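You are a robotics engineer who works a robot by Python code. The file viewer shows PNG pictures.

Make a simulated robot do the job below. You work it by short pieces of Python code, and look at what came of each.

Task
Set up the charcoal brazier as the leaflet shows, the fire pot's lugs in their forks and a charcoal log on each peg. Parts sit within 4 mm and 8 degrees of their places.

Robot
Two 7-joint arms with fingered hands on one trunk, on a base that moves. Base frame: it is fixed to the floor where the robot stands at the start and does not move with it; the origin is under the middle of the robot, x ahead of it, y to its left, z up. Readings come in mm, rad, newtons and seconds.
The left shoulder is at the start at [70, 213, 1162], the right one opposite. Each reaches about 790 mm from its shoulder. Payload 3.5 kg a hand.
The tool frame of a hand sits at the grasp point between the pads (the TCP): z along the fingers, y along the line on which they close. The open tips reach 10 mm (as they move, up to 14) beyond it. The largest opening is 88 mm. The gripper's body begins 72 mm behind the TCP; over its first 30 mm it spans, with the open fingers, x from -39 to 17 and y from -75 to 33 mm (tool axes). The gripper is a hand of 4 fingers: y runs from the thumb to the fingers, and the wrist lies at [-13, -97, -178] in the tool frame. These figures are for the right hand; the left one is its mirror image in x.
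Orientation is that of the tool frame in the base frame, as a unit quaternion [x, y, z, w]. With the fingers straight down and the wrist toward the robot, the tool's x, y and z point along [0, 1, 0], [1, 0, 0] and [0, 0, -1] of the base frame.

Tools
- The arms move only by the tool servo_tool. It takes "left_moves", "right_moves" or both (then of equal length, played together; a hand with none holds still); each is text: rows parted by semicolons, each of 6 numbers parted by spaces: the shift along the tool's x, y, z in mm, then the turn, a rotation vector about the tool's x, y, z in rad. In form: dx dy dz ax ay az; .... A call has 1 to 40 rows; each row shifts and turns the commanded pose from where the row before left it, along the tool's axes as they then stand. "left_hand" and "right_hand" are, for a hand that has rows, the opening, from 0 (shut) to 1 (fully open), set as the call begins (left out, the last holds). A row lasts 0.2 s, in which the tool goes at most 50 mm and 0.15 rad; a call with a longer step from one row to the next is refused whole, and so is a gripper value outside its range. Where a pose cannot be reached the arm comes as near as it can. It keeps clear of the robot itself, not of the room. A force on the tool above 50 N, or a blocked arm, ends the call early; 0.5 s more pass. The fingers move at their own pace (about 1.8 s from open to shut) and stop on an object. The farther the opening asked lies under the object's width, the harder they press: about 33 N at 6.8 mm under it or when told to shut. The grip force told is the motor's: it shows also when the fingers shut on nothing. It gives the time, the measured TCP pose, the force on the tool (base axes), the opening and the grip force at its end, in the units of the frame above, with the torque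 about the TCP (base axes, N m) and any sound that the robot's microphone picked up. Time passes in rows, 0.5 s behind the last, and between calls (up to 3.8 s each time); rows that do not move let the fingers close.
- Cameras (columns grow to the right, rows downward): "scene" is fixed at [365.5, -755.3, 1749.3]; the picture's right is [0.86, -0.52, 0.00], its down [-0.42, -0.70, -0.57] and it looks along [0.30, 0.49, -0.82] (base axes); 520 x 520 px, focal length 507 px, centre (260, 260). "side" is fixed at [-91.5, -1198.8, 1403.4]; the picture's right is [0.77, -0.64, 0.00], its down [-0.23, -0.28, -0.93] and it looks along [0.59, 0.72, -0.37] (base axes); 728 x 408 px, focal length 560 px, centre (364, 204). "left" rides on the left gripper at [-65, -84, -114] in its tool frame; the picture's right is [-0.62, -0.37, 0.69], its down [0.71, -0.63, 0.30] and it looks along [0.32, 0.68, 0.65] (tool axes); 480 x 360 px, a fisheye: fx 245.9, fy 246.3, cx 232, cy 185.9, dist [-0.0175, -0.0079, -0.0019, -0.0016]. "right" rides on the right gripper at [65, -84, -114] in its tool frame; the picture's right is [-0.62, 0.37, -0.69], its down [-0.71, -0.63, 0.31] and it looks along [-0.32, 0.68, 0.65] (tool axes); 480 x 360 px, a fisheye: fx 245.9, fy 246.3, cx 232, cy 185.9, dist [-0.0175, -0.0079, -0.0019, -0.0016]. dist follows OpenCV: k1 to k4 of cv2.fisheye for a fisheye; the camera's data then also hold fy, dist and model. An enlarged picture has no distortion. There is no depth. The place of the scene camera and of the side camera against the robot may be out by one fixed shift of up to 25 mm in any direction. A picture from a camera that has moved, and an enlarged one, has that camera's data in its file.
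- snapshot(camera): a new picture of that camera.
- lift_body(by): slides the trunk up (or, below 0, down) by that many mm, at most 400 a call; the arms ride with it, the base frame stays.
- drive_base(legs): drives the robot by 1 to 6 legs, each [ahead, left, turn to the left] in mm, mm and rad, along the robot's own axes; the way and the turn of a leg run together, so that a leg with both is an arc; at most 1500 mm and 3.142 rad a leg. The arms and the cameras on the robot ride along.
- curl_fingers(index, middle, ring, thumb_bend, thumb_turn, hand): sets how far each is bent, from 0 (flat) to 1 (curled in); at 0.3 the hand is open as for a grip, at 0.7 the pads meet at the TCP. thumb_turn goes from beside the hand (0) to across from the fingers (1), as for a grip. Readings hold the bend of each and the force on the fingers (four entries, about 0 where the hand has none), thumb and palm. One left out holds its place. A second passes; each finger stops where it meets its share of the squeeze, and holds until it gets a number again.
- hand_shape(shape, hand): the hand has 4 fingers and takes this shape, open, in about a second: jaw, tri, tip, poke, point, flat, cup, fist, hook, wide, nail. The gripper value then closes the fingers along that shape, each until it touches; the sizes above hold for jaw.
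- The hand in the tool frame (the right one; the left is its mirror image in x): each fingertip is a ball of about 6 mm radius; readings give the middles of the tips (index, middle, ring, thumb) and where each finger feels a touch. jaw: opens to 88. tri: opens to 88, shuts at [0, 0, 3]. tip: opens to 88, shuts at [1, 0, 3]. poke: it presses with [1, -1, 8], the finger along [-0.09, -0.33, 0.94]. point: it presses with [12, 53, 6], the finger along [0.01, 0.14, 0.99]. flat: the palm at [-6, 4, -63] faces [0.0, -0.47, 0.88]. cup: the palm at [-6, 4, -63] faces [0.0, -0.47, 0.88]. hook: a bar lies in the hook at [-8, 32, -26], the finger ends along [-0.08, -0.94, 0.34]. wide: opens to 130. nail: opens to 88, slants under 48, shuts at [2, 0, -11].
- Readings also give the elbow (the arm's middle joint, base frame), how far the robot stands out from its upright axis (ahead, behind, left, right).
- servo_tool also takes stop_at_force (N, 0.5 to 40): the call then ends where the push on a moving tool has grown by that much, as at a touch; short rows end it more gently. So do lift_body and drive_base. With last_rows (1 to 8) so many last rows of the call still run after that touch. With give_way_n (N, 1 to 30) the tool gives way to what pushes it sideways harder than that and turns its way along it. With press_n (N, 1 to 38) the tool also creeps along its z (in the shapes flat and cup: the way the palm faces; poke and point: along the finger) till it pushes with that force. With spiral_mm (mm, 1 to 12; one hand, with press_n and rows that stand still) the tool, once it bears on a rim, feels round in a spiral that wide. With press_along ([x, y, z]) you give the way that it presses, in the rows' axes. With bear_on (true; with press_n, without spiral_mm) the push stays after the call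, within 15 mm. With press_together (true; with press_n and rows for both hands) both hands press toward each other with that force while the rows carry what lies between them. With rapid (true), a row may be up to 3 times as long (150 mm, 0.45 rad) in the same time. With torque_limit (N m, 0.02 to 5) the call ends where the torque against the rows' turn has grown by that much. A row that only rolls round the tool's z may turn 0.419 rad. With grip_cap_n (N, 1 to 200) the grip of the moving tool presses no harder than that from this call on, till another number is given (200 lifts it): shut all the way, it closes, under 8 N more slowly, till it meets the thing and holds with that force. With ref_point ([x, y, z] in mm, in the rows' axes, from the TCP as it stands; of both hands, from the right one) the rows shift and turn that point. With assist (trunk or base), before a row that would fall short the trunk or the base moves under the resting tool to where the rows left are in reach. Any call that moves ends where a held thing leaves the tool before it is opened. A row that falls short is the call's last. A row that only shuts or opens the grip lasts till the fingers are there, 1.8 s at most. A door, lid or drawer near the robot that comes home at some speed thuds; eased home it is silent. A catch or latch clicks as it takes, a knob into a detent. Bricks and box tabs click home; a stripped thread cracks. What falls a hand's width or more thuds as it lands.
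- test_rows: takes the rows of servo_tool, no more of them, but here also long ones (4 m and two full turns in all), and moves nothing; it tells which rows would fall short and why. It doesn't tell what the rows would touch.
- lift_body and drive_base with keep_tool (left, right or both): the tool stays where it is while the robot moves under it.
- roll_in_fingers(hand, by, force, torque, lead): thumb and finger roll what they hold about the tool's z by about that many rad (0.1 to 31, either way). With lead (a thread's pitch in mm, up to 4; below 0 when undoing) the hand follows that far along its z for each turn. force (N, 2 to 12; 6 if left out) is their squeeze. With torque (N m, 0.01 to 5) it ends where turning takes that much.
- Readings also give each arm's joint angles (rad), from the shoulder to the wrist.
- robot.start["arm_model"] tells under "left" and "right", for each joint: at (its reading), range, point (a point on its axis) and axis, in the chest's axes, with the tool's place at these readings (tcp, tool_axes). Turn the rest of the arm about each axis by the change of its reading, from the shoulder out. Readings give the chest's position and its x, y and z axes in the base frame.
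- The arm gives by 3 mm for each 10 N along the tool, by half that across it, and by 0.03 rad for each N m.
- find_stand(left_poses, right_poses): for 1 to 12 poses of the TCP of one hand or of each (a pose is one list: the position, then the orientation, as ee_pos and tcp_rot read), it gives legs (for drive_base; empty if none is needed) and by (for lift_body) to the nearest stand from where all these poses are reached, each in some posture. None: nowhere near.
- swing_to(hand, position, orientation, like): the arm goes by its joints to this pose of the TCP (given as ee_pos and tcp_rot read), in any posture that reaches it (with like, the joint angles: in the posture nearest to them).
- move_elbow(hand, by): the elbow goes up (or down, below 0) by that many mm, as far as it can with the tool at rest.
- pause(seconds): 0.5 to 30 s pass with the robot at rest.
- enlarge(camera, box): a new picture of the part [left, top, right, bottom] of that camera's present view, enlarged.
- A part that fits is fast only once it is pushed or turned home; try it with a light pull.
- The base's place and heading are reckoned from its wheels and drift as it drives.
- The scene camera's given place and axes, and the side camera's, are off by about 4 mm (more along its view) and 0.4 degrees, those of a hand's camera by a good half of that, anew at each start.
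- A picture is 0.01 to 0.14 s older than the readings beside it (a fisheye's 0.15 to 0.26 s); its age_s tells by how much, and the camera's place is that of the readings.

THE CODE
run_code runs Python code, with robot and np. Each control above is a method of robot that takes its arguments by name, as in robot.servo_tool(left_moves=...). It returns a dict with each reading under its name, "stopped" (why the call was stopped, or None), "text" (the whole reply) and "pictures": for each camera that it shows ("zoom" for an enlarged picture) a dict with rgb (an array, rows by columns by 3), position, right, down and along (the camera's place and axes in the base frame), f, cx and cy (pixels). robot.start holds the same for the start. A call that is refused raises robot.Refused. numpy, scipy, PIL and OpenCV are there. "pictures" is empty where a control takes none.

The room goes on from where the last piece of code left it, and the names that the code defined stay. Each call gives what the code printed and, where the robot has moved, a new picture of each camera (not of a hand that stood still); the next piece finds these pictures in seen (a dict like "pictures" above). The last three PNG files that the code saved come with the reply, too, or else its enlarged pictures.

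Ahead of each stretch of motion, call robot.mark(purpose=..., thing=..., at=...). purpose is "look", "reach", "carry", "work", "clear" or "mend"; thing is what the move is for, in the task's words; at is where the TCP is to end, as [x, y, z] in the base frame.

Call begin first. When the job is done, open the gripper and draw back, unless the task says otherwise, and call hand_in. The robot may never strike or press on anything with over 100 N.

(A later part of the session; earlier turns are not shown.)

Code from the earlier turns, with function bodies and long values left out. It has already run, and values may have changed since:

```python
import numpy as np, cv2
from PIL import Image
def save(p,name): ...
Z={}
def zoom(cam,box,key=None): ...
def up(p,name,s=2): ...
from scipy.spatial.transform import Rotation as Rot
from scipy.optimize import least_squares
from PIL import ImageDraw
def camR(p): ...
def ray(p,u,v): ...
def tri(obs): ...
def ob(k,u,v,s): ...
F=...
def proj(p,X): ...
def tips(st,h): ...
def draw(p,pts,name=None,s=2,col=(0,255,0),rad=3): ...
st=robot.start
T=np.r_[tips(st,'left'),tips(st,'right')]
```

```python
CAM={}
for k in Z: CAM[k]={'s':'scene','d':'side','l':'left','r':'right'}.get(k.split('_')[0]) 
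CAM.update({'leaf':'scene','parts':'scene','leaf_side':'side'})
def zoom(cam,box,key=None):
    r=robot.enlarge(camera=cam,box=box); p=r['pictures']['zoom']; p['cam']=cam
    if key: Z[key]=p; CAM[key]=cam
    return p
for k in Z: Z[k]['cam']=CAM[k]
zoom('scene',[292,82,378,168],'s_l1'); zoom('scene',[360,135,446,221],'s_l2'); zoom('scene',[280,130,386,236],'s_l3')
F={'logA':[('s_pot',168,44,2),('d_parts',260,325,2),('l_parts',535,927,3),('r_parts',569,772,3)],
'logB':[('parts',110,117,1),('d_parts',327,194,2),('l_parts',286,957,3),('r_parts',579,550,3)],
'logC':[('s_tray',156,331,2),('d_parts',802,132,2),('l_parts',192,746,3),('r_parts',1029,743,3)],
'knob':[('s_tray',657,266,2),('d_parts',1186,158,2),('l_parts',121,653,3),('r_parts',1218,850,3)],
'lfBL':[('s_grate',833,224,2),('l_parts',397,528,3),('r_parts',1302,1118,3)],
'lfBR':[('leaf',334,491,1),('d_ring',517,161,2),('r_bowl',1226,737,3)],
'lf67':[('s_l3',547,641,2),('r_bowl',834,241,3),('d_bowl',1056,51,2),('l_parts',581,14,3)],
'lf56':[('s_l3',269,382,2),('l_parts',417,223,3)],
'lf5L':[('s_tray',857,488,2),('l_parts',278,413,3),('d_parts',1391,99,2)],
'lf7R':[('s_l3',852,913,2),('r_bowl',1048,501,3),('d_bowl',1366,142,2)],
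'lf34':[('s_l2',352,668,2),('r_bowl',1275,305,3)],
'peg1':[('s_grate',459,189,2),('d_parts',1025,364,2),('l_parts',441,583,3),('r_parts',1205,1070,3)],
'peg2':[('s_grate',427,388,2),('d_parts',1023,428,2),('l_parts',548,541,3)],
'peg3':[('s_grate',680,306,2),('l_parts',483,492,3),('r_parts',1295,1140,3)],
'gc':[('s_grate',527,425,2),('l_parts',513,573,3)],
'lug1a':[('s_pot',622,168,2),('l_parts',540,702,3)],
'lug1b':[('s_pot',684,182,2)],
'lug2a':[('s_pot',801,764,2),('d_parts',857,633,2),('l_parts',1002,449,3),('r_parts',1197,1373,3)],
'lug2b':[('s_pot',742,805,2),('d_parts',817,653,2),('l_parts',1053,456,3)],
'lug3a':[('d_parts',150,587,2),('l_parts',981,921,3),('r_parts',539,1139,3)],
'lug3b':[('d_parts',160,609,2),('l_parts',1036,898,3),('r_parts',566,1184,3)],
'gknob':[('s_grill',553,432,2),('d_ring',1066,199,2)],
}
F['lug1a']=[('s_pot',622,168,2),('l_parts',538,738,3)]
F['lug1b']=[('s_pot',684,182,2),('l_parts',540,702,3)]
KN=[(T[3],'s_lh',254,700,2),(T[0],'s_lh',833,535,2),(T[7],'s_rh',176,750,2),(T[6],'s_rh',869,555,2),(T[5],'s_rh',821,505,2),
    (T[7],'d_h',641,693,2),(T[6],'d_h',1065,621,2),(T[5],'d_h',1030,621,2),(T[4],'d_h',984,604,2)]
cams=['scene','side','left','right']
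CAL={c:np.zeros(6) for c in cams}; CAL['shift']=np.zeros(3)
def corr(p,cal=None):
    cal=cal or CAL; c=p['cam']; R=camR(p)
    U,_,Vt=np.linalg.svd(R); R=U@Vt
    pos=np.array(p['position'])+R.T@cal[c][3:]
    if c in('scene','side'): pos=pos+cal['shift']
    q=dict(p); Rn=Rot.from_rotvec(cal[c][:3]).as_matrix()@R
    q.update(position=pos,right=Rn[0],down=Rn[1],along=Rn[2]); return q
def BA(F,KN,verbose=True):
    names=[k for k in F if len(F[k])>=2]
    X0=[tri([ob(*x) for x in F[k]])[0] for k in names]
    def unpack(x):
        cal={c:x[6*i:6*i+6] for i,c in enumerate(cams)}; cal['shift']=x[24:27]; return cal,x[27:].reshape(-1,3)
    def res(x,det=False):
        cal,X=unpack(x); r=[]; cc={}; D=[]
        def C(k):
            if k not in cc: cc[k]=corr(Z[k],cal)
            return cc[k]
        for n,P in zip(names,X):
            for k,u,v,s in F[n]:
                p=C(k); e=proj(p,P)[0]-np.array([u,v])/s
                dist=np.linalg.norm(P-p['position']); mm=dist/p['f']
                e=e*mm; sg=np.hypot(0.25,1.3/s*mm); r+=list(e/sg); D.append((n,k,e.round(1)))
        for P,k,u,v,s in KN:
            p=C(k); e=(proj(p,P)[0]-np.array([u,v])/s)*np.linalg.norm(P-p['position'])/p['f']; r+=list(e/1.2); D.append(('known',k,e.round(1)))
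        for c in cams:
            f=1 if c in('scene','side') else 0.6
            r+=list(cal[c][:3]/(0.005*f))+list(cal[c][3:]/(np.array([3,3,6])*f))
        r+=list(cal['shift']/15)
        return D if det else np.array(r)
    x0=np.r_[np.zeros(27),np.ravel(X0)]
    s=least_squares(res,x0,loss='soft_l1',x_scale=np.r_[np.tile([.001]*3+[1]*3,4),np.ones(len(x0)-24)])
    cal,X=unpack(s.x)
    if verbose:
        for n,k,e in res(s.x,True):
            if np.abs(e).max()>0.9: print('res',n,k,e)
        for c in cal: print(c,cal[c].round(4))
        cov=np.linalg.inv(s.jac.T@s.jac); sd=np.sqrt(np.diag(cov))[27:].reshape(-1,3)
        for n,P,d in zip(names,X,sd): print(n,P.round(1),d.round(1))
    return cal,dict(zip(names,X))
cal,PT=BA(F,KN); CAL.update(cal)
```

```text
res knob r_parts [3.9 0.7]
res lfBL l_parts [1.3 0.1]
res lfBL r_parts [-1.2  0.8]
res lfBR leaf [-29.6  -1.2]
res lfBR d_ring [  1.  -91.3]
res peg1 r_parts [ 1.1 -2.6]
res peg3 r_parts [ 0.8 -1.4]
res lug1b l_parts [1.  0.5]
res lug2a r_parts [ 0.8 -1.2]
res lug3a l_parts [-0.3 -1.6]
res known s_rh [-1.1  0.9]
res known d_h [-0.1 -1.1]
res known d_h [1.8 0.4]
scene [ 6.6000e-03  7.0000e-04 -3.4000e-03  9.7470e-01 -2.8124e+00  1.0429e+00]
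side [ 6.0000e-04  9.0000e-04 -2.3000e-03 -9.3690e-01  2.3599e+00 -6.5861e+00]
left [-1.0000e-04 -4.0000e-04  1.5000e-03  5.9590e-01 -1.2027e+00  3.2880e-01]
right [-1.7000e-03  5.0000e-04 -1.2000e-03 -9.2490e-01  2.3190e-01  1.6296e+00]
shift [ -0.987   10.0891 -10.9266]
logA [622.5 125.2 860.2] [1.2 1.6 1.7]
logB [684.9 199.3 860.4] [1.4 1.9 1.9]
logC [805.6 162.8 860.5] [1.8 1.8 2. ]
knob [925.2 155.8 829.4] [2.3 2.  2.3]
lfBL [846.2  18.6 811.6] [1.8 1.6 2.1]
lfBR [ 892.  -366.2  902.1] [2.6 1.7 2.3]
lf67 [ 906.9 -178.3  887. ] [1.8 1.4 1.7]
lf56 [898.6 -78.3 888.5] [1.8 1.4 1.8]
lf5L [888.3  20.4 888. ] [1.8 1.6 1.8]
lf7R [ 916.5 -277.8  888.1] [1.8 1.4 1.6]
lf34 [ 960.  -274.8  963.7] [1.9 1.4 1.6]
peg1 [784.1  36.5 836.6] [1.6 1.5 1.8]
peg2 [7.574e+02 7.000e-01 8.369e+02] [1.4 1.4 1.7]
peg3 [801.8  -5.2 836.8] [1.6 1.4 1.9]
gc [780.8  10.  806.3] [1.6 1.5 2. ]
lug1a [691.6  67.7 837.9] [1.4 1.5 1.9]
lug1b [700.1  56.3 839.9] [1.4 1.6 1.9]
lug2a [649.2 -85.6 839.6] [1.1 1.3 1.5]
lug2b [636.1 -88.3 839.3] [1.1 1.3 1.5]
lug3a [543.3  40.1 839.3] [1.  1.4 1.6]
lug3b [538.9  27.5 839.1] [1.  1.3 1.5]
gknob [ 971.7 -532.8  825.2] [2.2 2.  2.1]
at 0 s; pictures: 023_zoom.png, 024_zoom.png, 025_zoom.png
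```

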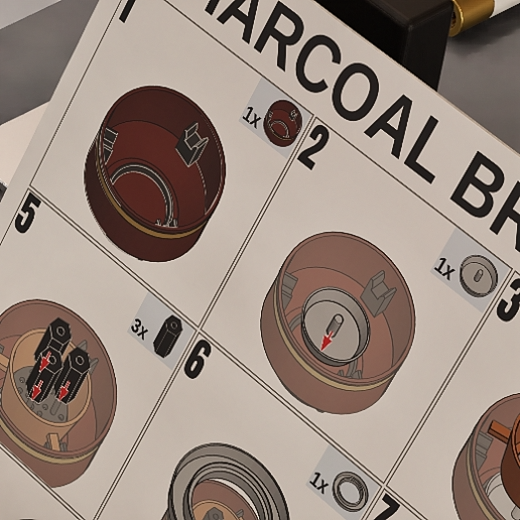

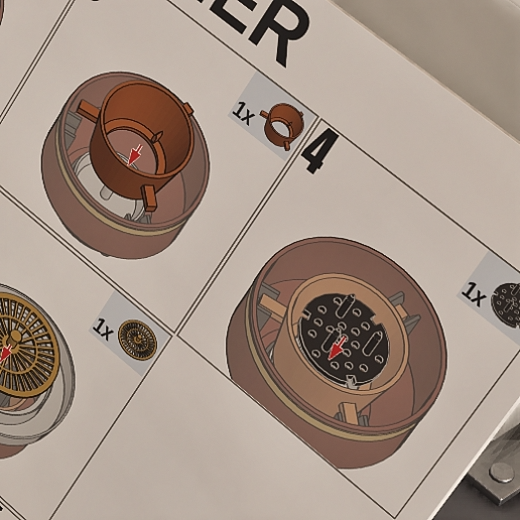

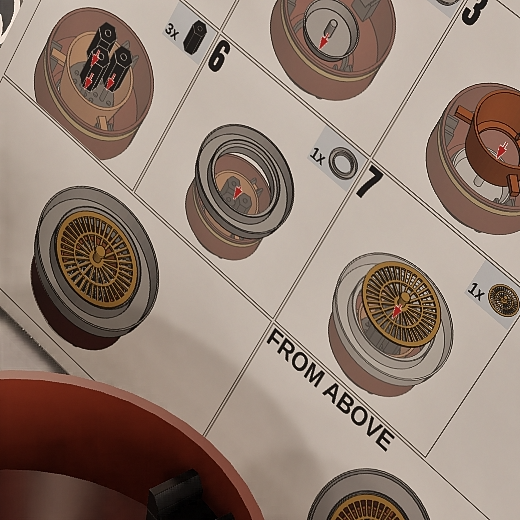

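```python
F['lfBR']=[('leaf',334,491,1),('r_bowl',1226,737,3)]
F['knob']=F['knob'][:3]
F['peg1']=F['peg1'][:3]
F['peg3']=F['peg3'][:2]
F['lfBR2']=[('d_ring',517,161,2)]
F['fk1']=[('s_bowl',262,309,2),('d_bowl',416,196,2)]
F['fk1b']=[('s_bowl',198,390,2),('d_bowl',369,235,2)]
F['fk2']=[('s_bowl',891,346,2),('d_bowl',1055,182,2)]
F['fk2b']=[('s_bowl',822,265,2),('d_bowl',975,150,2)]
cal,PT=BA(F,KN); CAL.update(cal)
def C(k): return corr(Z[k])
def onz(k,u,v,s,z):
    p=C(k) if isinstance(k,str) else k
    d=ray(p,u/s,v/s); o=p['position']; return o+d*(z-o[2])/d[2]
def fitcirc(obs,x0,fixz=None):
    def res(x):
        r=[]
        for k,s,pts in obs:
            for u,v in pts:
                z=x[2] if fixz is None else fixz
                P=onz(k,u,v,s,z); r.append(np.hypot(P[0]-x[0],P[1]-x[1])-x[3])
        return r
    s=least_squares(res,x0); 
    if fixz is not None: s.x[2]=fixz
    return s.x.round(1),np.abs(s.fun).max().round(1)
print('bowl outer',fitcirc([('s_bowl',2,[(510,90),(60,450),(964,450),(700,126),(300,135),(520,814)]),('d_bowl',2,[(700,41),(240,195),(1157,210),(720,368)]),('r_bowl',3,[(590,273),(1085,760)])],[700,-200,900,110]))
print('bowl inner',fitcirc([('s_bowl',2,[(510,106),(83,450),(943,450),(520,798)]),('d_bowl',2,[(263,200),(1133,212),(720,357)]),('r_bowl',3,[(405,540),(900,1140)])],[700,-200,900,110]))
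print('pot outer',fitcirc([('s_pot',2,[(485,179),(115,470),(811,420),(170,320)]),('d_parts',2,[(255,483),(840,452),(570,362),(520,562)]),('l_parts',3,[(900,481),(597,700),(1119,620),(820,843)])],[640,0,860,60]))
print('pot inner',fitcirc([('s_pot',2,[(485,197),(140,470),(785,420)]),('d_parts',2,[(277,483),(818,452),(570,371),(520,550)]),('l_parts',3,[(900,493),(612,700),(1094,630),(820,829)])],[640,0,860,60]))
print('tray outer',fitcirc([('s_tray',2,[(657,151),(418,315),(897,310),(657,477)]),('d_parts',2,[(995,210),(1185,139),(1190,264)]),('l_parts',3,[(170,578),(59,690),(214,630),(110,743)])],[925,155,825,50]))
print('ring outer',fitcirc([('s_ring',2,[(480,66),(54,450),(980,545),(560,936)]),('d_ring',2,[(78,395),(991,455),(480,208),(600,637)])],[700,-500,830,130]))
print('ring innerwall',fitcirc([('s_ring',2,[(480,170),(186,450),(846,510),(550,792)]),('d_ring',2,[(205,385),(858,430),(490,252),(570,559)])],[700,-500,830,90]))
print('ring hole',fitcirc([('s_ring',2,[(480,219),(226,450),(797,520),(550,756)]),('d_ring',2,[(248,410),(811,450),(490,294)])],[700,-500,830,90]))
print('grill',fitcirc([('s_grill',2,[(425,111),(58,430),(982,600),(620,912)]),('d_ring',2,[(787,238),(1338,296),(1000,150),(1130,386)])],[970,-530,805,90]))
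print('grate',fitcirc([('s_grate',2,[(530,215),(238,435),(817,430),(520,646)]),('l_parts',3,[(560,478),(406,610),(634,540),(475,670)])],[780,10,806,45]))
print('bowl ring', fitcirc([('s_bowl',2,[(500,502),(305,665),(689,665)]),('r_bowl',3,[(500,697),(708,910)])],[700,-200,820,50]))
for n,pts in [('logC',[(160,601),(93,567),(237,580)])]:
    pass
print('table corner', tri([(C('l_parts')['position'],ray(C('l_parts'),577/3,1400/3)),(corr(dict(robot.start['pictures']['scene'],cam='scene'))['position'],ray(corr(dict(robot.start['pictures']['scene'],cam='scene')),106,175))]))
print('logC foot',tri([(C('s_tray')['position'],ray(C('s_tray'),160/2,601/2)),(C('d_parts')['position'],ray(C('d_parts'),806/2,371/2))]))
```

```text
res lfBL l_parts [1.3 0.1]
res lfBR leaf [-0.2  2. ]
res peg1 l_parts [-1.1 -0.3]
res lug1b l_parts [1.  0.5]
res lug2a r_parts [ 0.6 -1.1]
res lug3a l_parts [-0.3 -1.6]
res known s_rh [-1.2  0.9]
res known d_h [ 0.  -1.3]
res known d_h [1.9 0.2]
scene [ 6.4000e-03  2.0000e-04 -3.2000e-03  1.4153e+00 -3.1687e+00  2.5280e-01]
side [-4.0000e-04  0.0000e+00 -2.1000e-03 -1.4012e+00  2.9504e+00 -6.1472e+00]
left [-5.0000e-04 -1.0000e-04  1.6000e-03  6.7910e-01 -1.3813e+00  1.1150e-01]
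right [-1.6000e-03  6.0000e-04  4.0000e-04 -1.2700e-01 -1.1990e-01  1.5847e+00]
shift [ -1.7088  10.3116 -11.5609]
logA [622.6 125.  860.4] [1.2 1.5 1.7]
logB [685.  199.  860.7] [1.4 1.9 1.9]
logC [805.7 162.6 860.8] [1.8 1.8 2. ]
knob [925.2 155.  830.1] [2.3 2.  2.3]
lfBL [846.4  18.4 811.9] [1.8 1.6 2. ]
lfBR [ 924.  -377.7  887.3] [2.2 1.6 1.9]
lf67 [ 907.  -178.5  887.4] [1.8 1.3 1.6]
lf56 [898.7 -78.6 888.9] [1.8 1.4 1.7]
lf5L [888.4  20.1 888.4] [1.8 1.6 1.8]
lf7R [ 916.7 -277.9  888.4] [1.8 1.4 1.6]
lf34 [ 960.3 -274.8  964. ] [1.9 1.4 1.6]
peg1 [784.3  36.3 837.1] [1.6 1.5 1.8]
peg2 [7.576e+02 5.000e-01 8.372e+02] [1.4 1.4 1.7]
peg3 [801.9  -5.5 837.5] [1.6 1.4 1.8]
gc [781.    9.8 806.7] [1.6 1.5 2. ]
lug1a [691.7  67.5 838.2] [1.3 1.5 1.9]
lug1b [700.3  56.  840.3] [1.4 1.6 1.9]
lug2a [649.3 -85.8 839.8] [1.1 1.2 1.5]
lug2b [636.2 -88.6 839.6] [1.1 1.2 1.5]
lug3a [543.5  39.8 839.4] [1.  1.3 1.5]
lug3b [539.   27.3 839.2] [1.  1.3 1.5]
gknob [ 972.  -532.9  825.3] [2.1 2.  2. ]
fk1 [ 697.5 -177.   898.2] [1.2 1.3 1.3]
fk1b [ 671.9 -190.9  898.9] [1.1 1.3 1.3]
fk2 [ 821.6 -265.4  897.2] [1.5 1.4 1.5]
fk2b [ 822.2 -236.4  896.9] [1.5 1.4 1.5]
bowl outer (array([ 722.2, -250.2,  914.5,  104.7]), np.float64(1.4))
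bowl inner (array([ 721.9, -250.6,  915.2,   99.5]), np.float64(1.1))
pot outer (array([626.5,   2.2, 861.2,  65.1]), np.float64(1.9))
pot inner (array([626.4,   2.1, 861.4,  60. ]), np.float64(3.4))
tray outer (array([925. , 154. , 818.5,  53.4]), np.float64(1.0))
ring outer (array([ 722.5, -522.9,  833.7,  128.6]), np.float64(0.7))
ring innerwall (array([ 722.8, -522.7,  835.6,   92.2]), np.float64(0.5))
ring hole (array([ 723. , -522.7,  827.3,   80. ]), np.float64(0.4))
grill (array([ 970.5, -533.9,  804.1,   85.8]), np.float64(0.2))
grate (array([781.1,  10.1, 806.1,  48.6]), np.float64(0.8))
bowl ring (array([ 720.6, -251.4,  822.1,   47.9]), np.float64(0.1))
table corner (array([505.09073589, 238.22390483, 802.74921522]), [0.9638299917089906, 0.9638299917090187])
logC foot (array([794.31015796, 148.11822059, 801.25179918]), [0.09832239527474163, 0.09832239527479461])
at 0 s; pictures: none, as the robot has not moved
```

```python
R0=Rot.from_matrix(np.array([[0,1,0],[1,0,0],[0,0,-1.]]).T)
def ori(yaw,pitch=0,roll=0):
    # yaw: heading of tool y; pitch>0: fingers point forward (wrist lower); roll about tool y
    return Rot.from_euler('z',yaw,degrees=True)*R0*Rot.from_euler('x',-pitch,degrees=True)*Rot.from_euler('y',roll,degrees=True)
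print(ori(0,20).as_matrix().T.round(2))
def pose(p,R): return list(map(float,p))+list(map(float,R.as_quat()))
Lp=[pose([925,154,818],ori(0)),pose([925,154,960],ori(0)),pose([722,-250,833],ori(-30)),pose([722,-250,980],ori(-30)),
    pose([567,-14,845],ori(15,10)),pose([665,-224,900],ori(-25,10)),pose([770,10,822],ori(-10)),pose([622,125,848],ori(0)),pose([685,199,848],ori(0)),pose([806,163,848],ori(0)),pose([735,-273,910],ori(-30))]
Rp=[pose([620,-523,820],ori(0)),pose([620,-250,950],ori(20)),pose([971,-534,818],ori(0)),pose([722,-250,990],ori(20))]
for a in [dict(left_poses=Lp),dict(right_poses=Rp),dict(left_poses=Lp,right_poses=Rp)]:
    try:
        r=robot.find_stand(**a); print(r['text'])
    except Exception as e: print(e)
sc=corr(dict(robot.start['pictures']['scene'],cam='scene'))
for z in (0,150,250,300): print(z,[onz(sc,u,v,1,z).round() for u,v in [(118,410),(70,352),(112,475),(20,352)]])
up(zoom('scene',[0,200,320,520]),'a.png',1.5)
up(zoom('side',[0,0,728,408]),'b.png',1.5)
```

```text
[[ 0.    1.    0.  ]
 [ 0.94  0.    0.34]
 [ 0.34  0.   -0.94]]
legs: [[300.0, -150.0, 0.0]]
by: 100.0
legs: [[375.0, -450.0, 0.0], [0.0, 0.0, 0.262]]
by: 100.0
legs: None
by: None
0 [array([240.,   2.,   0.]), array([172., 298.,   0.]), array([ 142., -187.,    0.]), array([ 13., 394.,   0.])]
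150 [array([251., -63., 150.]), array([189., 208., 150.]), array([ 162., -235.,  150.]), array([ 44., 296., 150.])]
250 [array([ 258., -106.,  250.]), array([200., 148., 250.]), array([ 175., -267.,  250.]), array([ 64., 231., 250.])]
300 [array([ 262., -127.,  300.]), array([205., 118., 300.]), array([ 181., -283.,  300.]), array([ 74., 198., 300.])]
at 0 s; pictures: scene, side, a.png, b.png
```

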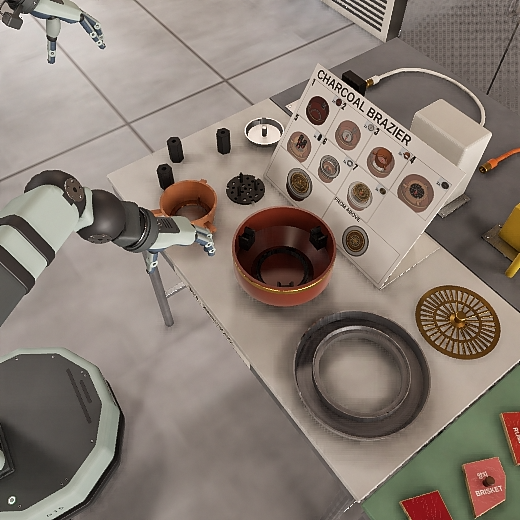

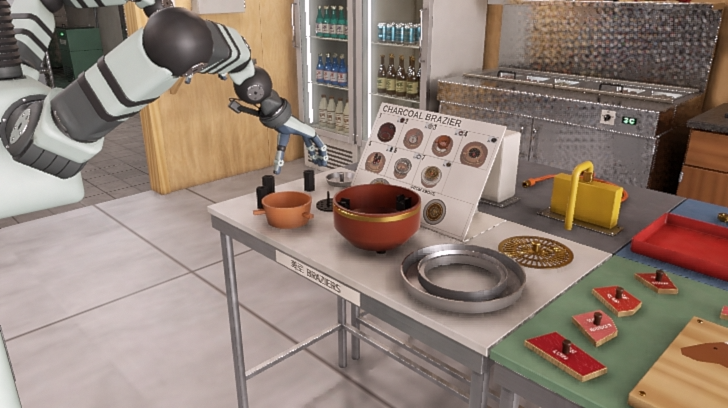

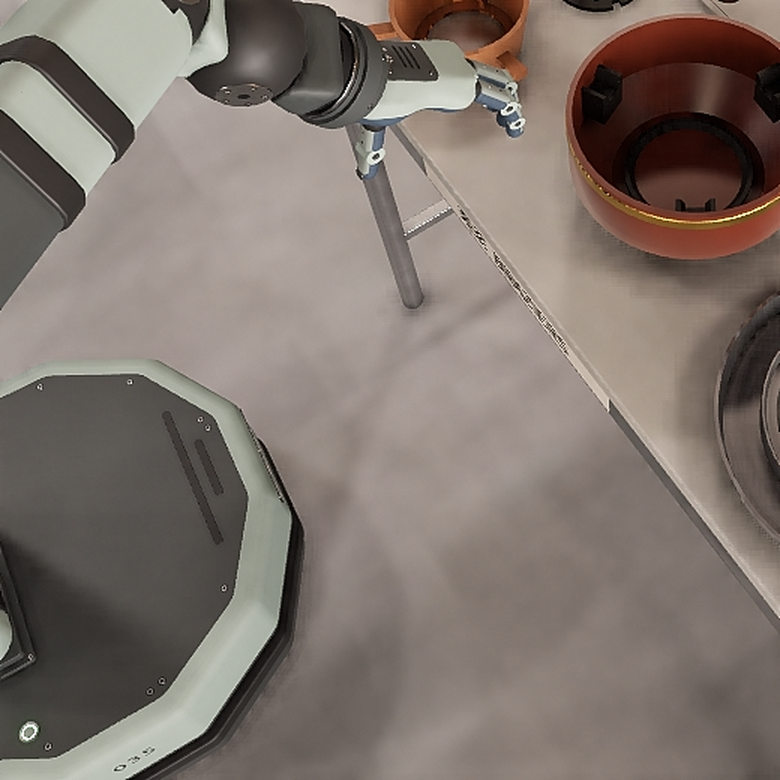

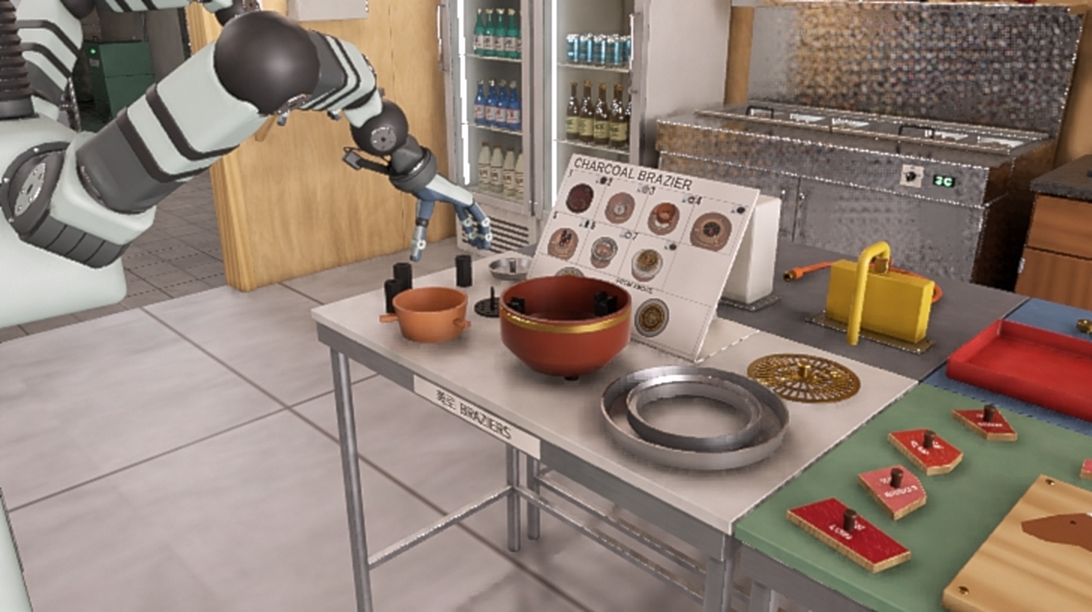

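```python
AM=robot.start['arm_model']
def fk(h,q):
    m=AM[h]; R=np.eye(3); t=np.zeros(3); pts=[]
    for i in range(7):
        a=np.array(m['axis'][i]); a=a/np.linalg.norm(a); p=np.array(m['point'][i])
        pts.append(R@p+t)
        Ri=Rot.from_rotvec(a*(q[i]-m['at'][i])).as_matrix()
        t=R@(p-Ri@p)+t; R=R@Ri
    U,_,Vt=np.linalg.svd(np.array(m['tool_axes']).T)
    return R@np.array(m['tcp'])+t, R@(U@Vt), np.array(pts)
def ik(h,p,R,chest,q0=None,heading=0):
    m=AM[h]; lo,hi=np.array(m['range']).T
    Rc=Rot.from_euler('z',heading,degrees=True).as_matrix()
    pl=Rc.T@(np.array(p)-np.array(chest)); Rl=Rc.T@R.as_matrix()
    q0=np.array(m['at']) if q0 is None else np.array(q0)
    mid=(lo+hi)/2; half=(hi-lo)/2
    def res(q):
        P,Rm,_=fk(h,q)
        return np.r_[(P-pl),200*Rot.from_matrix(Rl.T@Rm).as_rotvec(),1.0*((q-mid)/half)**3,0.3*(q-q0)]
    s=least_squares(res,np.clip(q0,lo+1e-3,hi-1e-3),bounds=(lo,hi),max_nfev=60)
    e=np.linalg.norm(s.fun[:6]); marg=np.minimum(s.x-lo,hi-s.x)
    return s.x,e,marg
for chest in [(300,-150,1162),(300,-150,1260),(270,-150,1200),(250,-130,1162),(320,-170,1230)]:
    print(chest)
    for P in Lp:
        q,e,mg=ik('left',P[:3],Rot.from_quat(P[3:]),chest)
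        print('  ',np.round(P[:3]),round(e,1),q.round(2),mg.min().round(2),mg.argmin())
```

```text
(300, -150, 1162)
   [925. 154. 818.] 0.0 [ 1.74  0.65  0.72  1.29  0.39  0.12 -0.82] 1.05 1
   [925. 154. 960.] 0.0 [ 2.07  0.71  0.78  1.42  0.69 -0.01 -0.81] 0.78 4
   [ 722. -250.  833.] 0.0 [ 1.65 -0.03  1.14  1.77  0.9   0.61 -0.39] 0.37 1
   [ 722. -250.  980.] 0.0 [ 2.15 -0.02  1.21  1.91  0.93  0.21 -0.14] 0.38 1
   [567. -14. 845.] 50.7 [ 1.86 -0.4   0.76  2.51  1.47  0.47  1.64] 0.0 1
   [ 665. -224.  900.] 0.0 [ 2.02 -0.23  1.08  2.2   1.15  0.72  0.43] 0.17 1
   [770.  10. 822.] 0.0 [ 1.83  0.66  0.77  2.05  0.57  0.65 -0.6 ] 0.46 3
   [622. 125. 848.] 13.2 [ 1.56  1.55  1.09  2.51  0.69  0.8  -1.01] 0.0 3
   [685. 199. 848.] 0.0 [ 1.94  1.62  0.84  2.26  0.69  0.56 -1.2 ] 0.25 3
   [806. 163. 848.] 0.0 [ 1.95  1.05  0.73  1.9   0.54  0.42 -0.9 ] 0.61 3
   [ 735. -273.  910.] 0.0 [ 1.9  -0.1   1.18  1.75  0.94  0.37 -0.26] 0.3 1
(300, -150, 1260)
   [925. 154. 818.] 0.0 [ 1.45  0.53  0.71  1.01  0.21  0.1  -0.82] 0.94 1
   [925. 154. 960.] 0.0 [ 1.85  0.69  0.74  1.36  0.49  0.1  -0.82] 0.98 4
   [ 722. -250.  833.] 0.0 [ 1.32  0.01  1.12  1.56  0.67  0.76 -0.77] 0.41 1
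   [ 722. -250.  980.] 0.0 [ 1.84 -0.05  1.14  1.84  0.93  0.48 -0.25] 0.35 1
   [567. -14. 845.] 43.4 [ 1.5  -0.4   0.43  2.28  1.47  0.81  1.65] 0.0 1
   [ 665. -224.  900.] 0.0 [ 1.49 -0.08  1.07  1.98  1.18  1.08  0.04] 0.29 4
   [770.  10. 822.] 0.0 [ 1.59  0.54  0.64  1.82  0.23  0.71 -0.75] 0.69 3
   [622. 125. 848.] 0.0 [ 1.59  1.2   0.35  2.3  -0.39  0.91 -1.53] 0.21 3
   [685. 199. 848.] 0.0 [ 1.78  1.32  0.42  2.05  0.01  0.58 -1.34] 0.46 3
   [806. 163. 848.] 0.0 [ 1.68  0.89  0.61  1.71  0.19  0.46 -0.94] 0.81 3
   [ 735. -273.  910.] 0.0 [ 1.53 -0.07  1.19  1.6   0.89  0.63 -0.53] 0.33 1
(270, -150, 1200)
   [925. 154. 818.] 0.0 [ 1.57  0.52  0.74  1.    0.32  0.01 -0.83] 0.92 1
   [925. 154. 960.] 0.0 [ 1.93  0.62  0.76  1.23  0.58 -0.05 -0.82] 0.88 4
   [ 722. -250.  833.] 0.0 [ 1.5   0.    1.15  1.59  0.78  0.62 -0.64] 0.41 1
   [ 722. -250.  980.] 0.0 [ 2.   -0.02  1.17  1.79  0.9   0.28 -0.29] 0.38 1
   [567. -14. 845.] 31.5 [ 1.75 -0.4   0.57  2.46  1.47  0.7   1.68] 0.0 1
   [ 665. -224.  900.] 0.0 [ 1.79 -0.1   1.06  2.05  1.08  0.85  0.11] 0.3 1
   [770.  10. 822.] 0.0 [ 1.73  0.58  0.73  1.86  0.42  0.6  -0.68] 0.65 3
   [622. 125. 848.] 0.0 [ 1.83  1.36  0.6   2.4   0.35  0.88 -1.12] 0.11 3
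   [685. 199. 848.] 0.0 [ 2.01  1.4   0.53  2.11  0.39  0.54 -1.2 ] 0.41 3
   [806. 163. 848.] 0.0 [ 1.84  0.9   0.67  1.72  0.38  0.37 -0.88] 0.8 3
   [ 735. -273.  910.] 0.0 [ 1.73 -0.08  1.18  1.59  0.89  0.43 -0.46] 0.32 1
(250, -130, 1162)
   [925. 154. 818.] 0.0 [ 1.64  0.47  0.76  0.96  0.41 -0.04 -0.8 ] 0.87 1
   [925. 154. 960.] 0.0 [ 1.97  0.52  0.76  1.13  0.64 -0.15 -0.79] 0.83 4
   [ 722. -250.  833.] 0.0 [ 1.6  -0.06  1.19  1.52  0.84  0.51 -0.6 ] 0.34 1
   [ 722. -250.  980.] 0.0 [ 2.07 -0.06  1.2   1.65  0.91  0.15 -0.33] 0.34 1
   [567. -14. 845.] 20.4 [ 1.92 -0.4   0.72  2.51  1.47  0.57  1.64] 0.0 1
   [ 665. -224.  900.] 0.0 [ 1.9  -0.1   1.12  1.99  1.04  0.7   0.06] 0.3 1
   [770.  10. 822.] 0.0 [ 1.81  0.52  0.79  1.84  0.55  0.52 -0.58] 0.67 3
   [622. 125. 848.] 0.0 [ 1.97  1.19  0.69  2.44  0.72  0.84 -0.67] 0.07 3
   [685. 199. 848.] 0.0 [ 1.97  1.35  0.77  2.14  0.62  0.54 -1.04] 0.37 3
   [806. 163. 848.] 0.0 [ 1.9   0.85  0.73  1.71  0.51  0.32 -0.8 ] 0.8 3
   [ 735. -273.  910.] 0.0 [ 1.81 -0.13  1.21  1.48  0.91  0.3  -0.48] 0.27 1
(320, -170, 1230)
   [925. 154. 818.] 0.0 [ 1.58  0.66  0.68  1.22  0.23  0.15 -0.86] 1.06 1
   [925. 154. 960.] 0.0 [ 1.95  0.8   0.75  1.48  0.56  0.1  -0.87] 0.91 4
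   [ 722. -250.  833.] 0.0 [ 1.42  0.05  1.11  1.75  0.78  0.8  -0.59] 0.45 1
   [ 722. -250.  980.] 0.0 [ 1.99 -0.02  1.14  2.01  0.94  0.44 -0.12] 0.39 1
   [567. -14. 845.] 54.1 [ 1.59 -0.4   0.46  2.46  1.47  0.78  1.74] 0.0 1
   [ 665. -224.  900.] 0.0 [ 1.76 -0.28  0.94  2.16  1.27  0.96  0.54] 0.12 1
   [770.  10. 822.] 0.0 [ 1.67  0.67  0.63  1.98  0.25  0.74 -0.8 ] 0.53 3
   [622. 125. 848.] 0.0 [ 1.76  1.55  0.35  2.41 -0.15  0.84 -1.67] 0.1 3
   [685. 199. 848.] 0.0 [ 1.85  1.62  0.58  2.14  0.25  0.54 -1.48] 0.37 3
   [806. 163. 848.] 0.0 [ 1.81  1.04  0.59  1.83  0.25  0.45 -1.01] 0.68 3
   [ 735. -273.  910.] 0.0 [ 1.69 -0.05  1.14  1.79  0.93  0.59 -0.32] 0.35 1
at 0 s; pictures: none, as the robot has not moved
```

```python
import time
def rodr(a,t):
    K=np.array([[0,-a[2],a[1]],[a[2],0,-a[0]],[-a[1],a[0],0]]); return np.eye(3)+np.sin(t)*K+(1-np.cos(t))*K@K
MD={}
for h in AM:
    m=AM[h]; ax=np.array(m['axis']); ax/=np.linalg.norm(ax,axis=1)[:,None]; U,_,Vt=np.linalg.svd(np.array(m['tool_axes']).T)
    MD[h]=dict(ax=ax,pt=np.array(m['point']),at=np.array(m['at']),tcp=np.array(m['tcp']),R=U@Vt,lo=np.array(m['range'])[:,0],hi=np.array(m['range'])[:,1])
def fkJ(h,q):
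    m=MD[h]; R=np.eye(3); t=np.zeros(3); P=np.zeros((7,3)); A=np.zeros((7,3))
    for i in range(7):
        p=m['pt'][i]; P[i]=R@p+t; A[i]=R@m['ax'][i]
        Ri=rodr(m['ax'][i],q[i]-m['at'][i]); t=R@(p-Ri@p)+t; R=R@Ri
    e=R@m['tcp']+t
    return e,R@m['R'],np.r_[np.cross(A,e-P).T,200*A.T],P
def ik2(h,p,R,st,q0=None,n=30):
    m=MD[h]; Rc=rodr([0,0,1],np.radians(st[3])); pl=Rc.T@(np.array(p)-np.array(st[:3])); Rl=Rc.T@R.as_matrix()
    q=m['at'].copy() if q0 is None else np.array(q0,float); mid=(m['lo']+m['hi'])/2; half=(m['hi']-m['lo'])/2
    for it in range(n):
        e,Rm,J,P=fkJ(h,q); err=np.r_[pl-e,200*Rot.from_matrix(Rl@Rm.T).as_rotvec()]
        Ji=J.T@np.linalg.inv(J@J.T+25*np.eye(6)); g=-0.5*((q-mid)/half)**5/half-0.05*(q-m['at'])
        if it>n-5: g*=0
        dq=Ji@err+(np.eye(7)-Ji@J)@g; dq*=min(1,0.4/np.abs(dq).max()); q=np.clip(q+dq,m['lo'],m['hi'])
    mg=np.minimum(q-m['lo'],m['hi']-q); mg[3]=min(mg[3],q[3]-0.5)
    return q,np.linalg.norm(err),mg.min(),P@Rc.T+np.array(st[:3])
def score(h,p,R,st):
    q,e,mg,P=ik2(h,p,R,st,n=20); return mg if e<2 else -e/100
def pol(c,r,a,z): return np.array([c[0]+r*np.cos(np.radians(a)),c[1]+r*np.sin(np.radians(a)),z])
BOWL=np.array([722,-250.4]); POT=np.array([626.5,2.1])
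t0=time.time()
for st in [(250,-130,1162,0),(230,-100,1162,0),(230,-20,1162,-30),(180,-50,1162,-30),(200,-80,1162,-15),(200,-80,1230,-15),(220,-60,1200,-20),(180,-20,1162,-25)]:
    out={}
    out['tray']=[score('left',[925,154,818],ori(y),st) for y in (-20,0,20)]
    out['bowl']=[score('left',[722,-250,833],ori(y),st) for y in (-90,-60,-30,0)]
    out['potpick']=[score('left',pol(POT,62,180+y,845),ori(y,10),st) for y in (-100,-80,-50,15,40)]
    out['potput']=[score('left',pol(BOWL,62,180+y,900),ori(y,10),st) for y in (-120,-90,-25,0,30)]
    out['logA']=[score('left',[622,125,850],ori(y),st) for y in (-60,-30,0,30)]
    out['logB']=[score('left',[685,199,850],ori(y),st) for y in (-60,-30,0,30)]
    print(st,{k:np.round(v,2).tolist() for k,v in out.items()})
print(time.time()-t0)
# log flats
for n,k,s,pts in [('A','s_pot',2,[(79,63),(135,109),(228,92),(262,30)]),('C','s_tray',2,[(75,357),(143,391),(222,370),(238,310),(171,274),(91,296)]),('B','parts',1,[(87,122),(101,133),(125,131),(135,115),(122,103),(97,105)]),
   ('B','l_parts',3,[(250,947),(281,918),(310,928),(323,966),(292,996),(254,985)]),('A','l_parts',3,[(483,930),(511,886),(566,885),(586,925),(558,968),(502,970)])]:
    c=PT['log'+n]; W=np.array([onz(k,u,v,s,860.7) for u,v in pts])-c
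    print(n,np.hypot(W[:,0],W[:,1]).round(1),(np.degrees(np.arctan2(W[:,1],W[:,0]))%60).round(1))
```

```text
(250, -130, 1162, 0) {'tray': [0.34, 0.46, 0.43], 'bowl': [0.38, 0.42, 0.3, 0.05], 'potpick': [0.67, 0.43, 0.1, -0.75, -0.27], 'potput': [0.41, 0.71, 0.29, -0.42, -1.7], 'logA': [0.36, 0.18, 0.07, 0.07], 'logB': [0.73, 0.52, 0.37, 0.34]}
(230, -100, 1162, 0) {'tray': [0.17, 0.3, 0.23], 'bowl': [0.26, 0.31, 0.21, -0.15], 'potpick': [0.73, 0.47, 0.14, -0.4, -0.29], 'potput': [0.12, 0.6, 0.25, -0.6, -2.17], 'logA': [0.38, 0.21, 0.12, 0.15], 'logB': [0.74, 0.53, 0.4, 0.4]}
(230, -20, 1162, -30) {'tray': [0.94, 0.97, 0.73], 'bowl': [0.79, 0.74, 0.54, 0.26], 'potpick': [0.35, 0.13, -0.72, -0.28, 0.02], 'potput': [0.83, 0.69, 0.35, 0.04, -1.04], 'logA': [0.04, -0.53, -0.99, -0.77], 'logB': [0.38, 0.18, 0.05, 0.03]}
(180, -50, 1162, -30) {'tray': [0.6, 0.69, 0.66], 'bowl': [0.85, 0.84, 0.67, 0.4], 'potpick': [0.57, 0.33, 0.01, -0.11, 0.15], 'potput': [0.61, 0.83, 0.46, 0.19, -0.52], 'logA': [0.25, 0.07, -0.15, -0.11], 'logB': [0.55, 0.4, 0.26, 0.0]}
(200, -80, 1162, -15) {'tray': [0.42, 0.51, 0.47], 'bowl': [0.55, 0.57, 0.44, 0.19], 'potpick': [0.64, 0.4, 0.07, -0.1, 0.01], 'potput': [0.39, 0.9, 0.42, 0.03, -1.36], 'logA': [0.32, 0.14, 0.04, 0.06], 'logB': [0.69, 0.47, 0.33, 0.31]}
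(200, -80, 1230, -15) {'tray': [0.15, 0.3, 0.24], 'bowl': [0.49, 0.52, 0.41, 0.19], 'potpick': [0.74, 0.55, 0.25, -0.2, 0.0], 'potput': [0.21, 0.84, 0.43, 0.03, -1.62], 'logA': [0.45, 0.29, 0.2, 0.24], 'logB': [0.79, 0.59, 0.45, 0.46]}
(220, -60, 1200, -20) {'tray': [0.61, 0.69, 0.65], 'bowl': [0.62, 0.61, 0.46, 0.21], 'potpick': [0.57, 0.35, 0.07, -0.43, -0.05], 'potput': [0.57, 0.87, 0.37, 0.0, -1.37], 'logA': [0.26, 0.1, 0.02, 0.05], 'logB': [0.6, 0.4, 0.27, 0.26]}
(180, -20, 1162, -25) {'tray': [0.55, 0.61, 0.55], 'bowl': [0.62, 0.62, 0.48, 0.22], 'potpick': [0.57, 0.33, 0.03, 0.01, 0.06], 'potput': [0.35, 0.97, 0.44, 0.08, -1.67], 'logA': [0.24, 0.07, 0.0, 0.05], 'logB': [0.58, 0.37, 0.25, 0.25]}
1.5255355834960938
A [18.  18.9 19.2 18.7] [47.3 44.8 42.9 38.8]
C [18.5 18.5 18.6 18.2 18.1 18.1] [53.9 52.4 48.7 49.8 51.1 51. ]
B [18.1 18.4 20.2 19.3 17.8 17.9] [45.9 42.1 38.8 35.8 32.7 38.4]
B [18.2 18.5 16.  17.4 17.8 18.3] [28.2 27.8 38.  30.6 29.2 26.9]
A [17.9 19.3 18.8 16.4 17.3 19. ] [44.3 41.9 44.1 46.5 42.  41. ]
at 0 s; pictures: none, as the robot has not moved
```

```python
Lf=np.array([PT[k] for k in ['lfBL','lfBR','lf67','lf56','lf5L','lf7R','lf34']]); c0=Lf.mean(0); U,S_,Vt=np.linalg.svd(Lf-c0); nL=Vt[2]*np.sign(Vt[2][2])
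ex=np.cross([0,0,1],nL); ex/=np.linalg.norm(ex); ey=np.cross(nL,ex); print(c0,nL,ex,ey,S_)
def rect(p,o,ex,ey,w,h,ppm):
    u,v=np.meshgrid(np.arange(int(w*ppm))/ppm-w/2,np.arange(int(h*ppm))/ppm-h/2)
    X=o+u[...,None]*ex-v[...,None]*ey
    uv=proj(p,X.reshape(-1,3)).reshape(u.shape+(2,)).astype(np.float32)-0.5
    return cv2.remap(p['rgb'],uv[...,0],uv[...,1],cv2.INTER_CUBIC)
def onplane(p,u,v,o,n):
    d=ray(p,u,v); return p['position']+d*((o-p['position'])@n)/(d@n)
ims=[]
for (u,v) in [(299,145),(417,191),(355,240),(379,161)]:
    p=corr(zoom('scene',[u-36,v-36,u+36,v+36])); o=onplane(sc,u,v,c0,nL)
    ims.append(rect(p,o,ex,ey,95,95,7))
Image.fromarray(np.vstack([np.hstack(ims[:2]),np.hstack(ims[2:])])).save('a.png')
print([onplane(sc,u,v,c0,nL).round() for u,v in [(318,63),(465,172),(381,290),(263,177)]])
```

```text
[ 905.93556525 -164.13265893  888.0496945 ] [-0.86428212 -0.07814079  0.49690084] [ 0.09004393 -0.99593779  0.        ] [0.49488232 0.04474291 0.86780733] [392.47371379 102.07879398   1.47720507]
[array([ 990.,   38., 1067.]), array([1028., -375., 1067.]), array([ 880., -395.,  807.]), array([840.,  23., 803.])]
at 0 s; pictures: a.png
```

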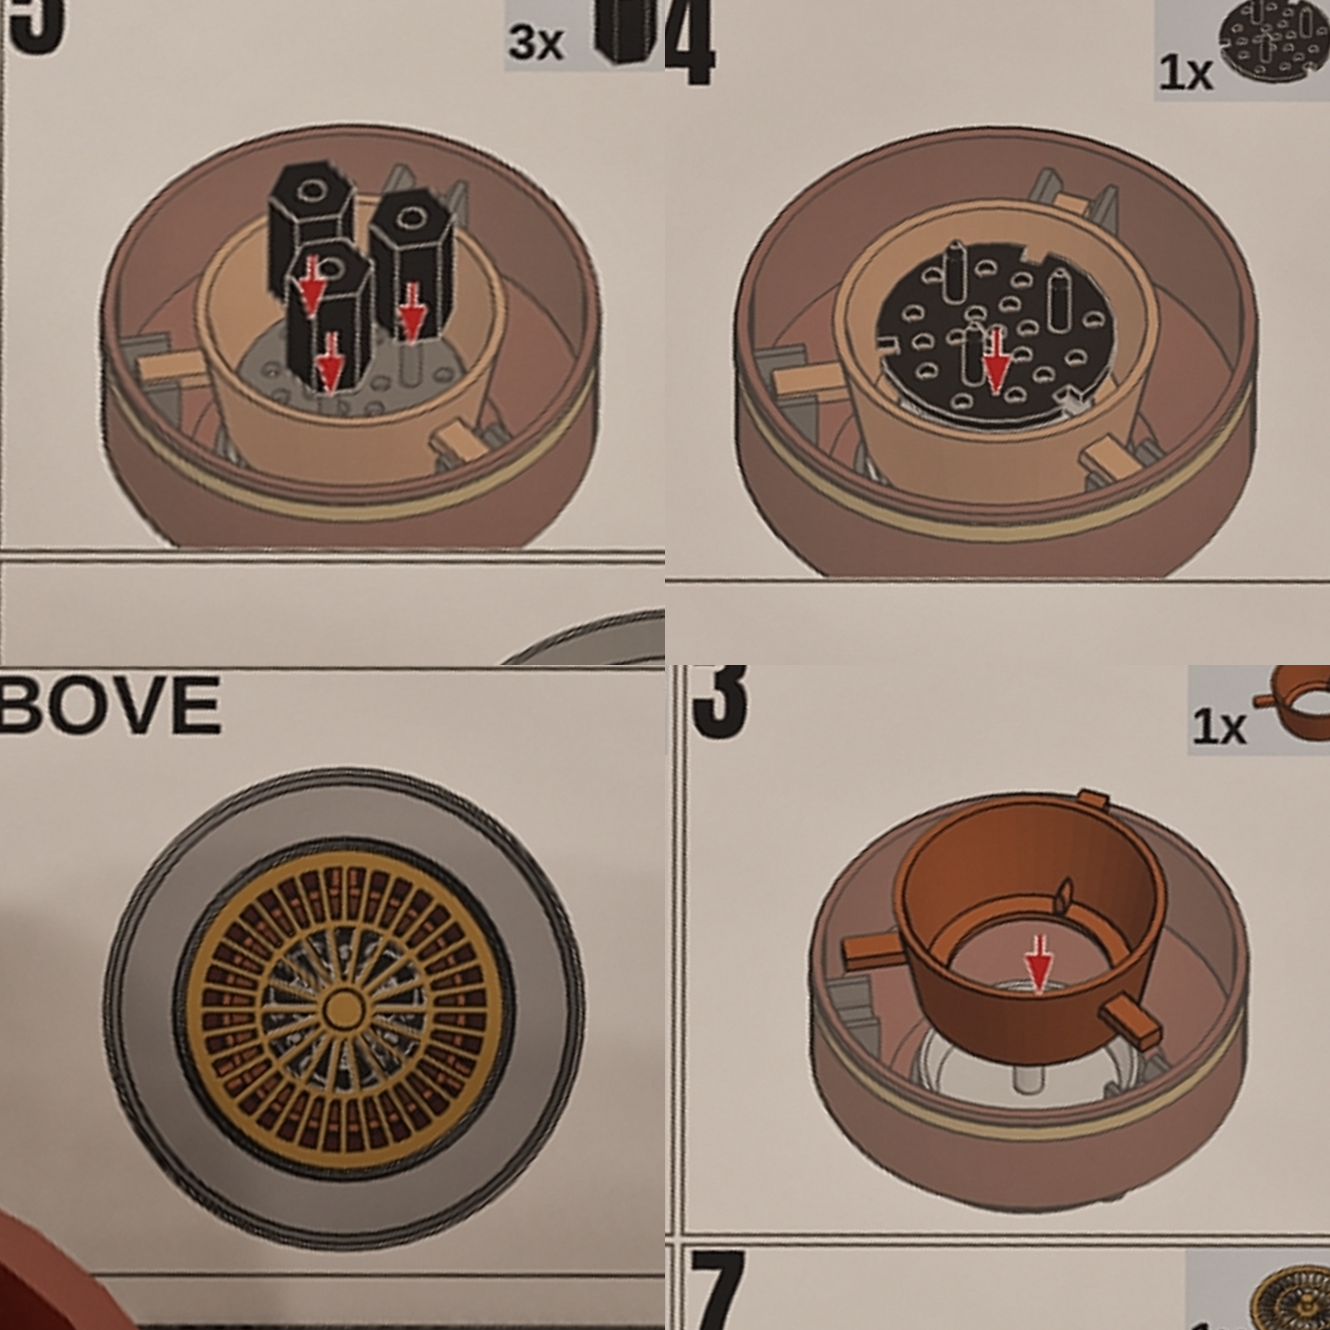

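```python
LAST=dict(robot.start)
def upd(r,show=('left',)):
    LAST.update({k:v for k,v in r.items() if k!='pictures'})
    s='t=%.1f stopped=%s'%(r.get('clock',-1),r.get('stopped'))
    for h in show:
        R=Rot.from_quat(r[h+'_tcp_rot']).as_matrix()
        s+='\n %s pos %s yaw %.1f z-axis %s F %s M %s grip %.1f/%.1fN'%(h,r[h+'_ee_pos'],np.degrees(np.arctan2(R[1,1],R[0,1])),R[:,2].round(3),r[h+'_ft_force'],r[h+'_moment'],r[h+'_grip_width'],r[h+'_finger_force'])
    print(s); return r
robot.mark(purpose='reach',thing='ash tray',at=[925,154,818])
r=upd(robot.drive_base(legs=[[192,0,-0.436]]),('left','right'))
print(r['text'])
```

```text
t=2.4 stopped=None
 left pos [748.3, -84.5, 1161.8] yaw -25.2 z-axis [ 0.001  0.003 -1.   ] F [1.0, -0.2, -0.5] M [0.0, -0.02, -0.02] grip 88.0/0.0N
 right pos [534.7, -482.8, 1041.1] yaw -25.2 z-axis [-0.002  0.003 -1.   ] F [-0.5, 0.4, 0.1] M [0.01, 0.03, -0.01] grip 87.7/0.0N
clock: 2.4
left_ee_pos: [748.3, -84.5, 1161.8]
left_tcp_rot: [0.844, 0.536, 0.001, -0.001]
left_ft_force: [1.0, -0.2, -0.5]
left_moment: [0.0, -0.02, -0.02]
left_grip_width: 88.0
left_finger_force: 0.0
left_shape: jaw
left_bend: [0.3, 0.3, 0.3, 0.3, 0.97]
left_finger forces: [0.1, 0.1, 0.0, 0.1, 0.0, 0.0]
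left_fingertips: [[-5.3, 48.7, 1.9], [8.9, 50.5, 3.3], [22.5, 50.2, 0.0], [-0.3, -49.6, 0.7]]
left_joint angles: [2.604, 0.623, 0.972, 1.775, 1.154, -0.234, -0.464]
left_elbow: [535.7, 198.3, 1370.1]
right_ee_pos: [534.7, -482.8, 1041.1]
right_tcp_rot: [0.844, 0.536, 0.0, -0.002]
right_ft_force: [-0.5, 0.4, 0.1]
right_moment: [0.01, 0.03, -0.01]
right_grip_width: 87.7
right_finger_force: 0.0
right_shape: jaw
right_bend: [0.3, 0.3, 0.3, 0.3, 0.97]
right_finger forces: [0.0, 0.0, 0.0, 0.0, 0.0, 0.1]
right_fingertips: [[5.0, 49.4, 2.2], [-9.2, 50.9, 3.4], [-23.2, 49.8, 0.2], [0.0, -49.1, 0.8]]
right_joint angles: [2.524, 0.859, 0.778, 2.066, 0.986, 0.073, -0.466]
right_elbow: [194.6, -512.6, 1317.8]
trunk travel left (down, up): [-725.0, 115.0]
robot x, y, heading: [185.9, -43.7, -0.444]
stands out: [588.0, 265.0, 441.0, 500.0]
chest position: [191.6, -43.3, 1162.1]
chest axes: [[0.9044, -0.4266, -0.0029], [0.4266, 0.9044, 0.0004], [0.0024, -0.0016, 1.0]]
at 2 s; pictures: scene, right, left, side
```

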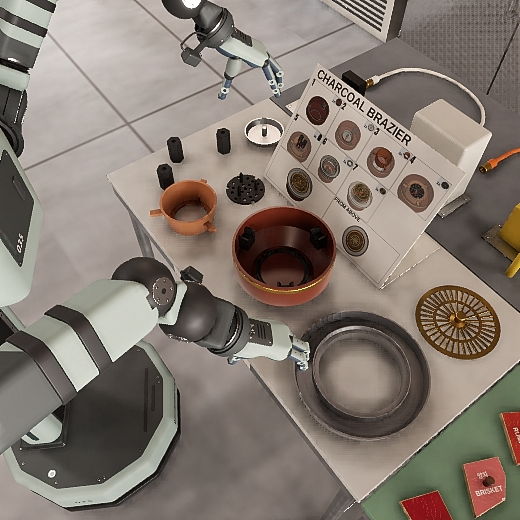

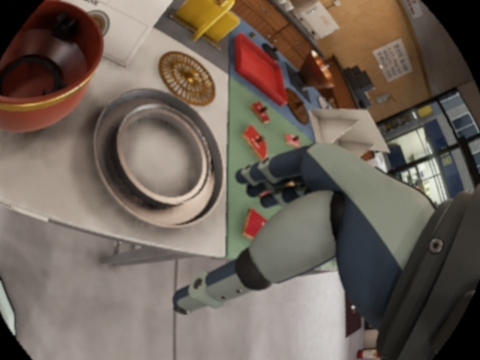

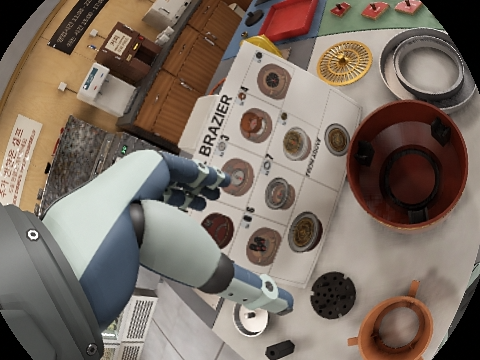

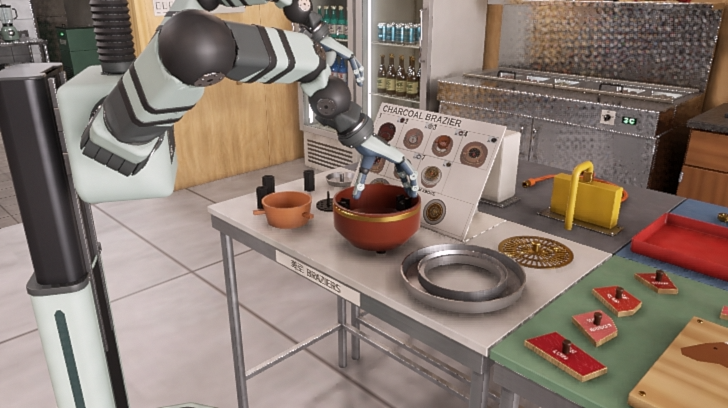

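```python
STAND=1
def zoom(cam,box,key=None):
    r=robot.enlarge(camera=cam,box=[float(b) for b in box]); p=r['pictures']['zoom']; p['cam']=cam; p['stand']=STAND
    if key: Z[key]=p
    return p
for k in Z: Z[k].setdefault('stand',0)
up(zoom('left',[300,260,400,350],'l1_grate'),'a.png',2)
up(zoom('left',[345,95,470,225],'l1_bowl'),'b.png',2)
up(zoom('left',[240,110,350,260],'l1_leaf'),'c.png',2)
```

```text
at 2 s; pictures: a.png, b.png, c.png
```

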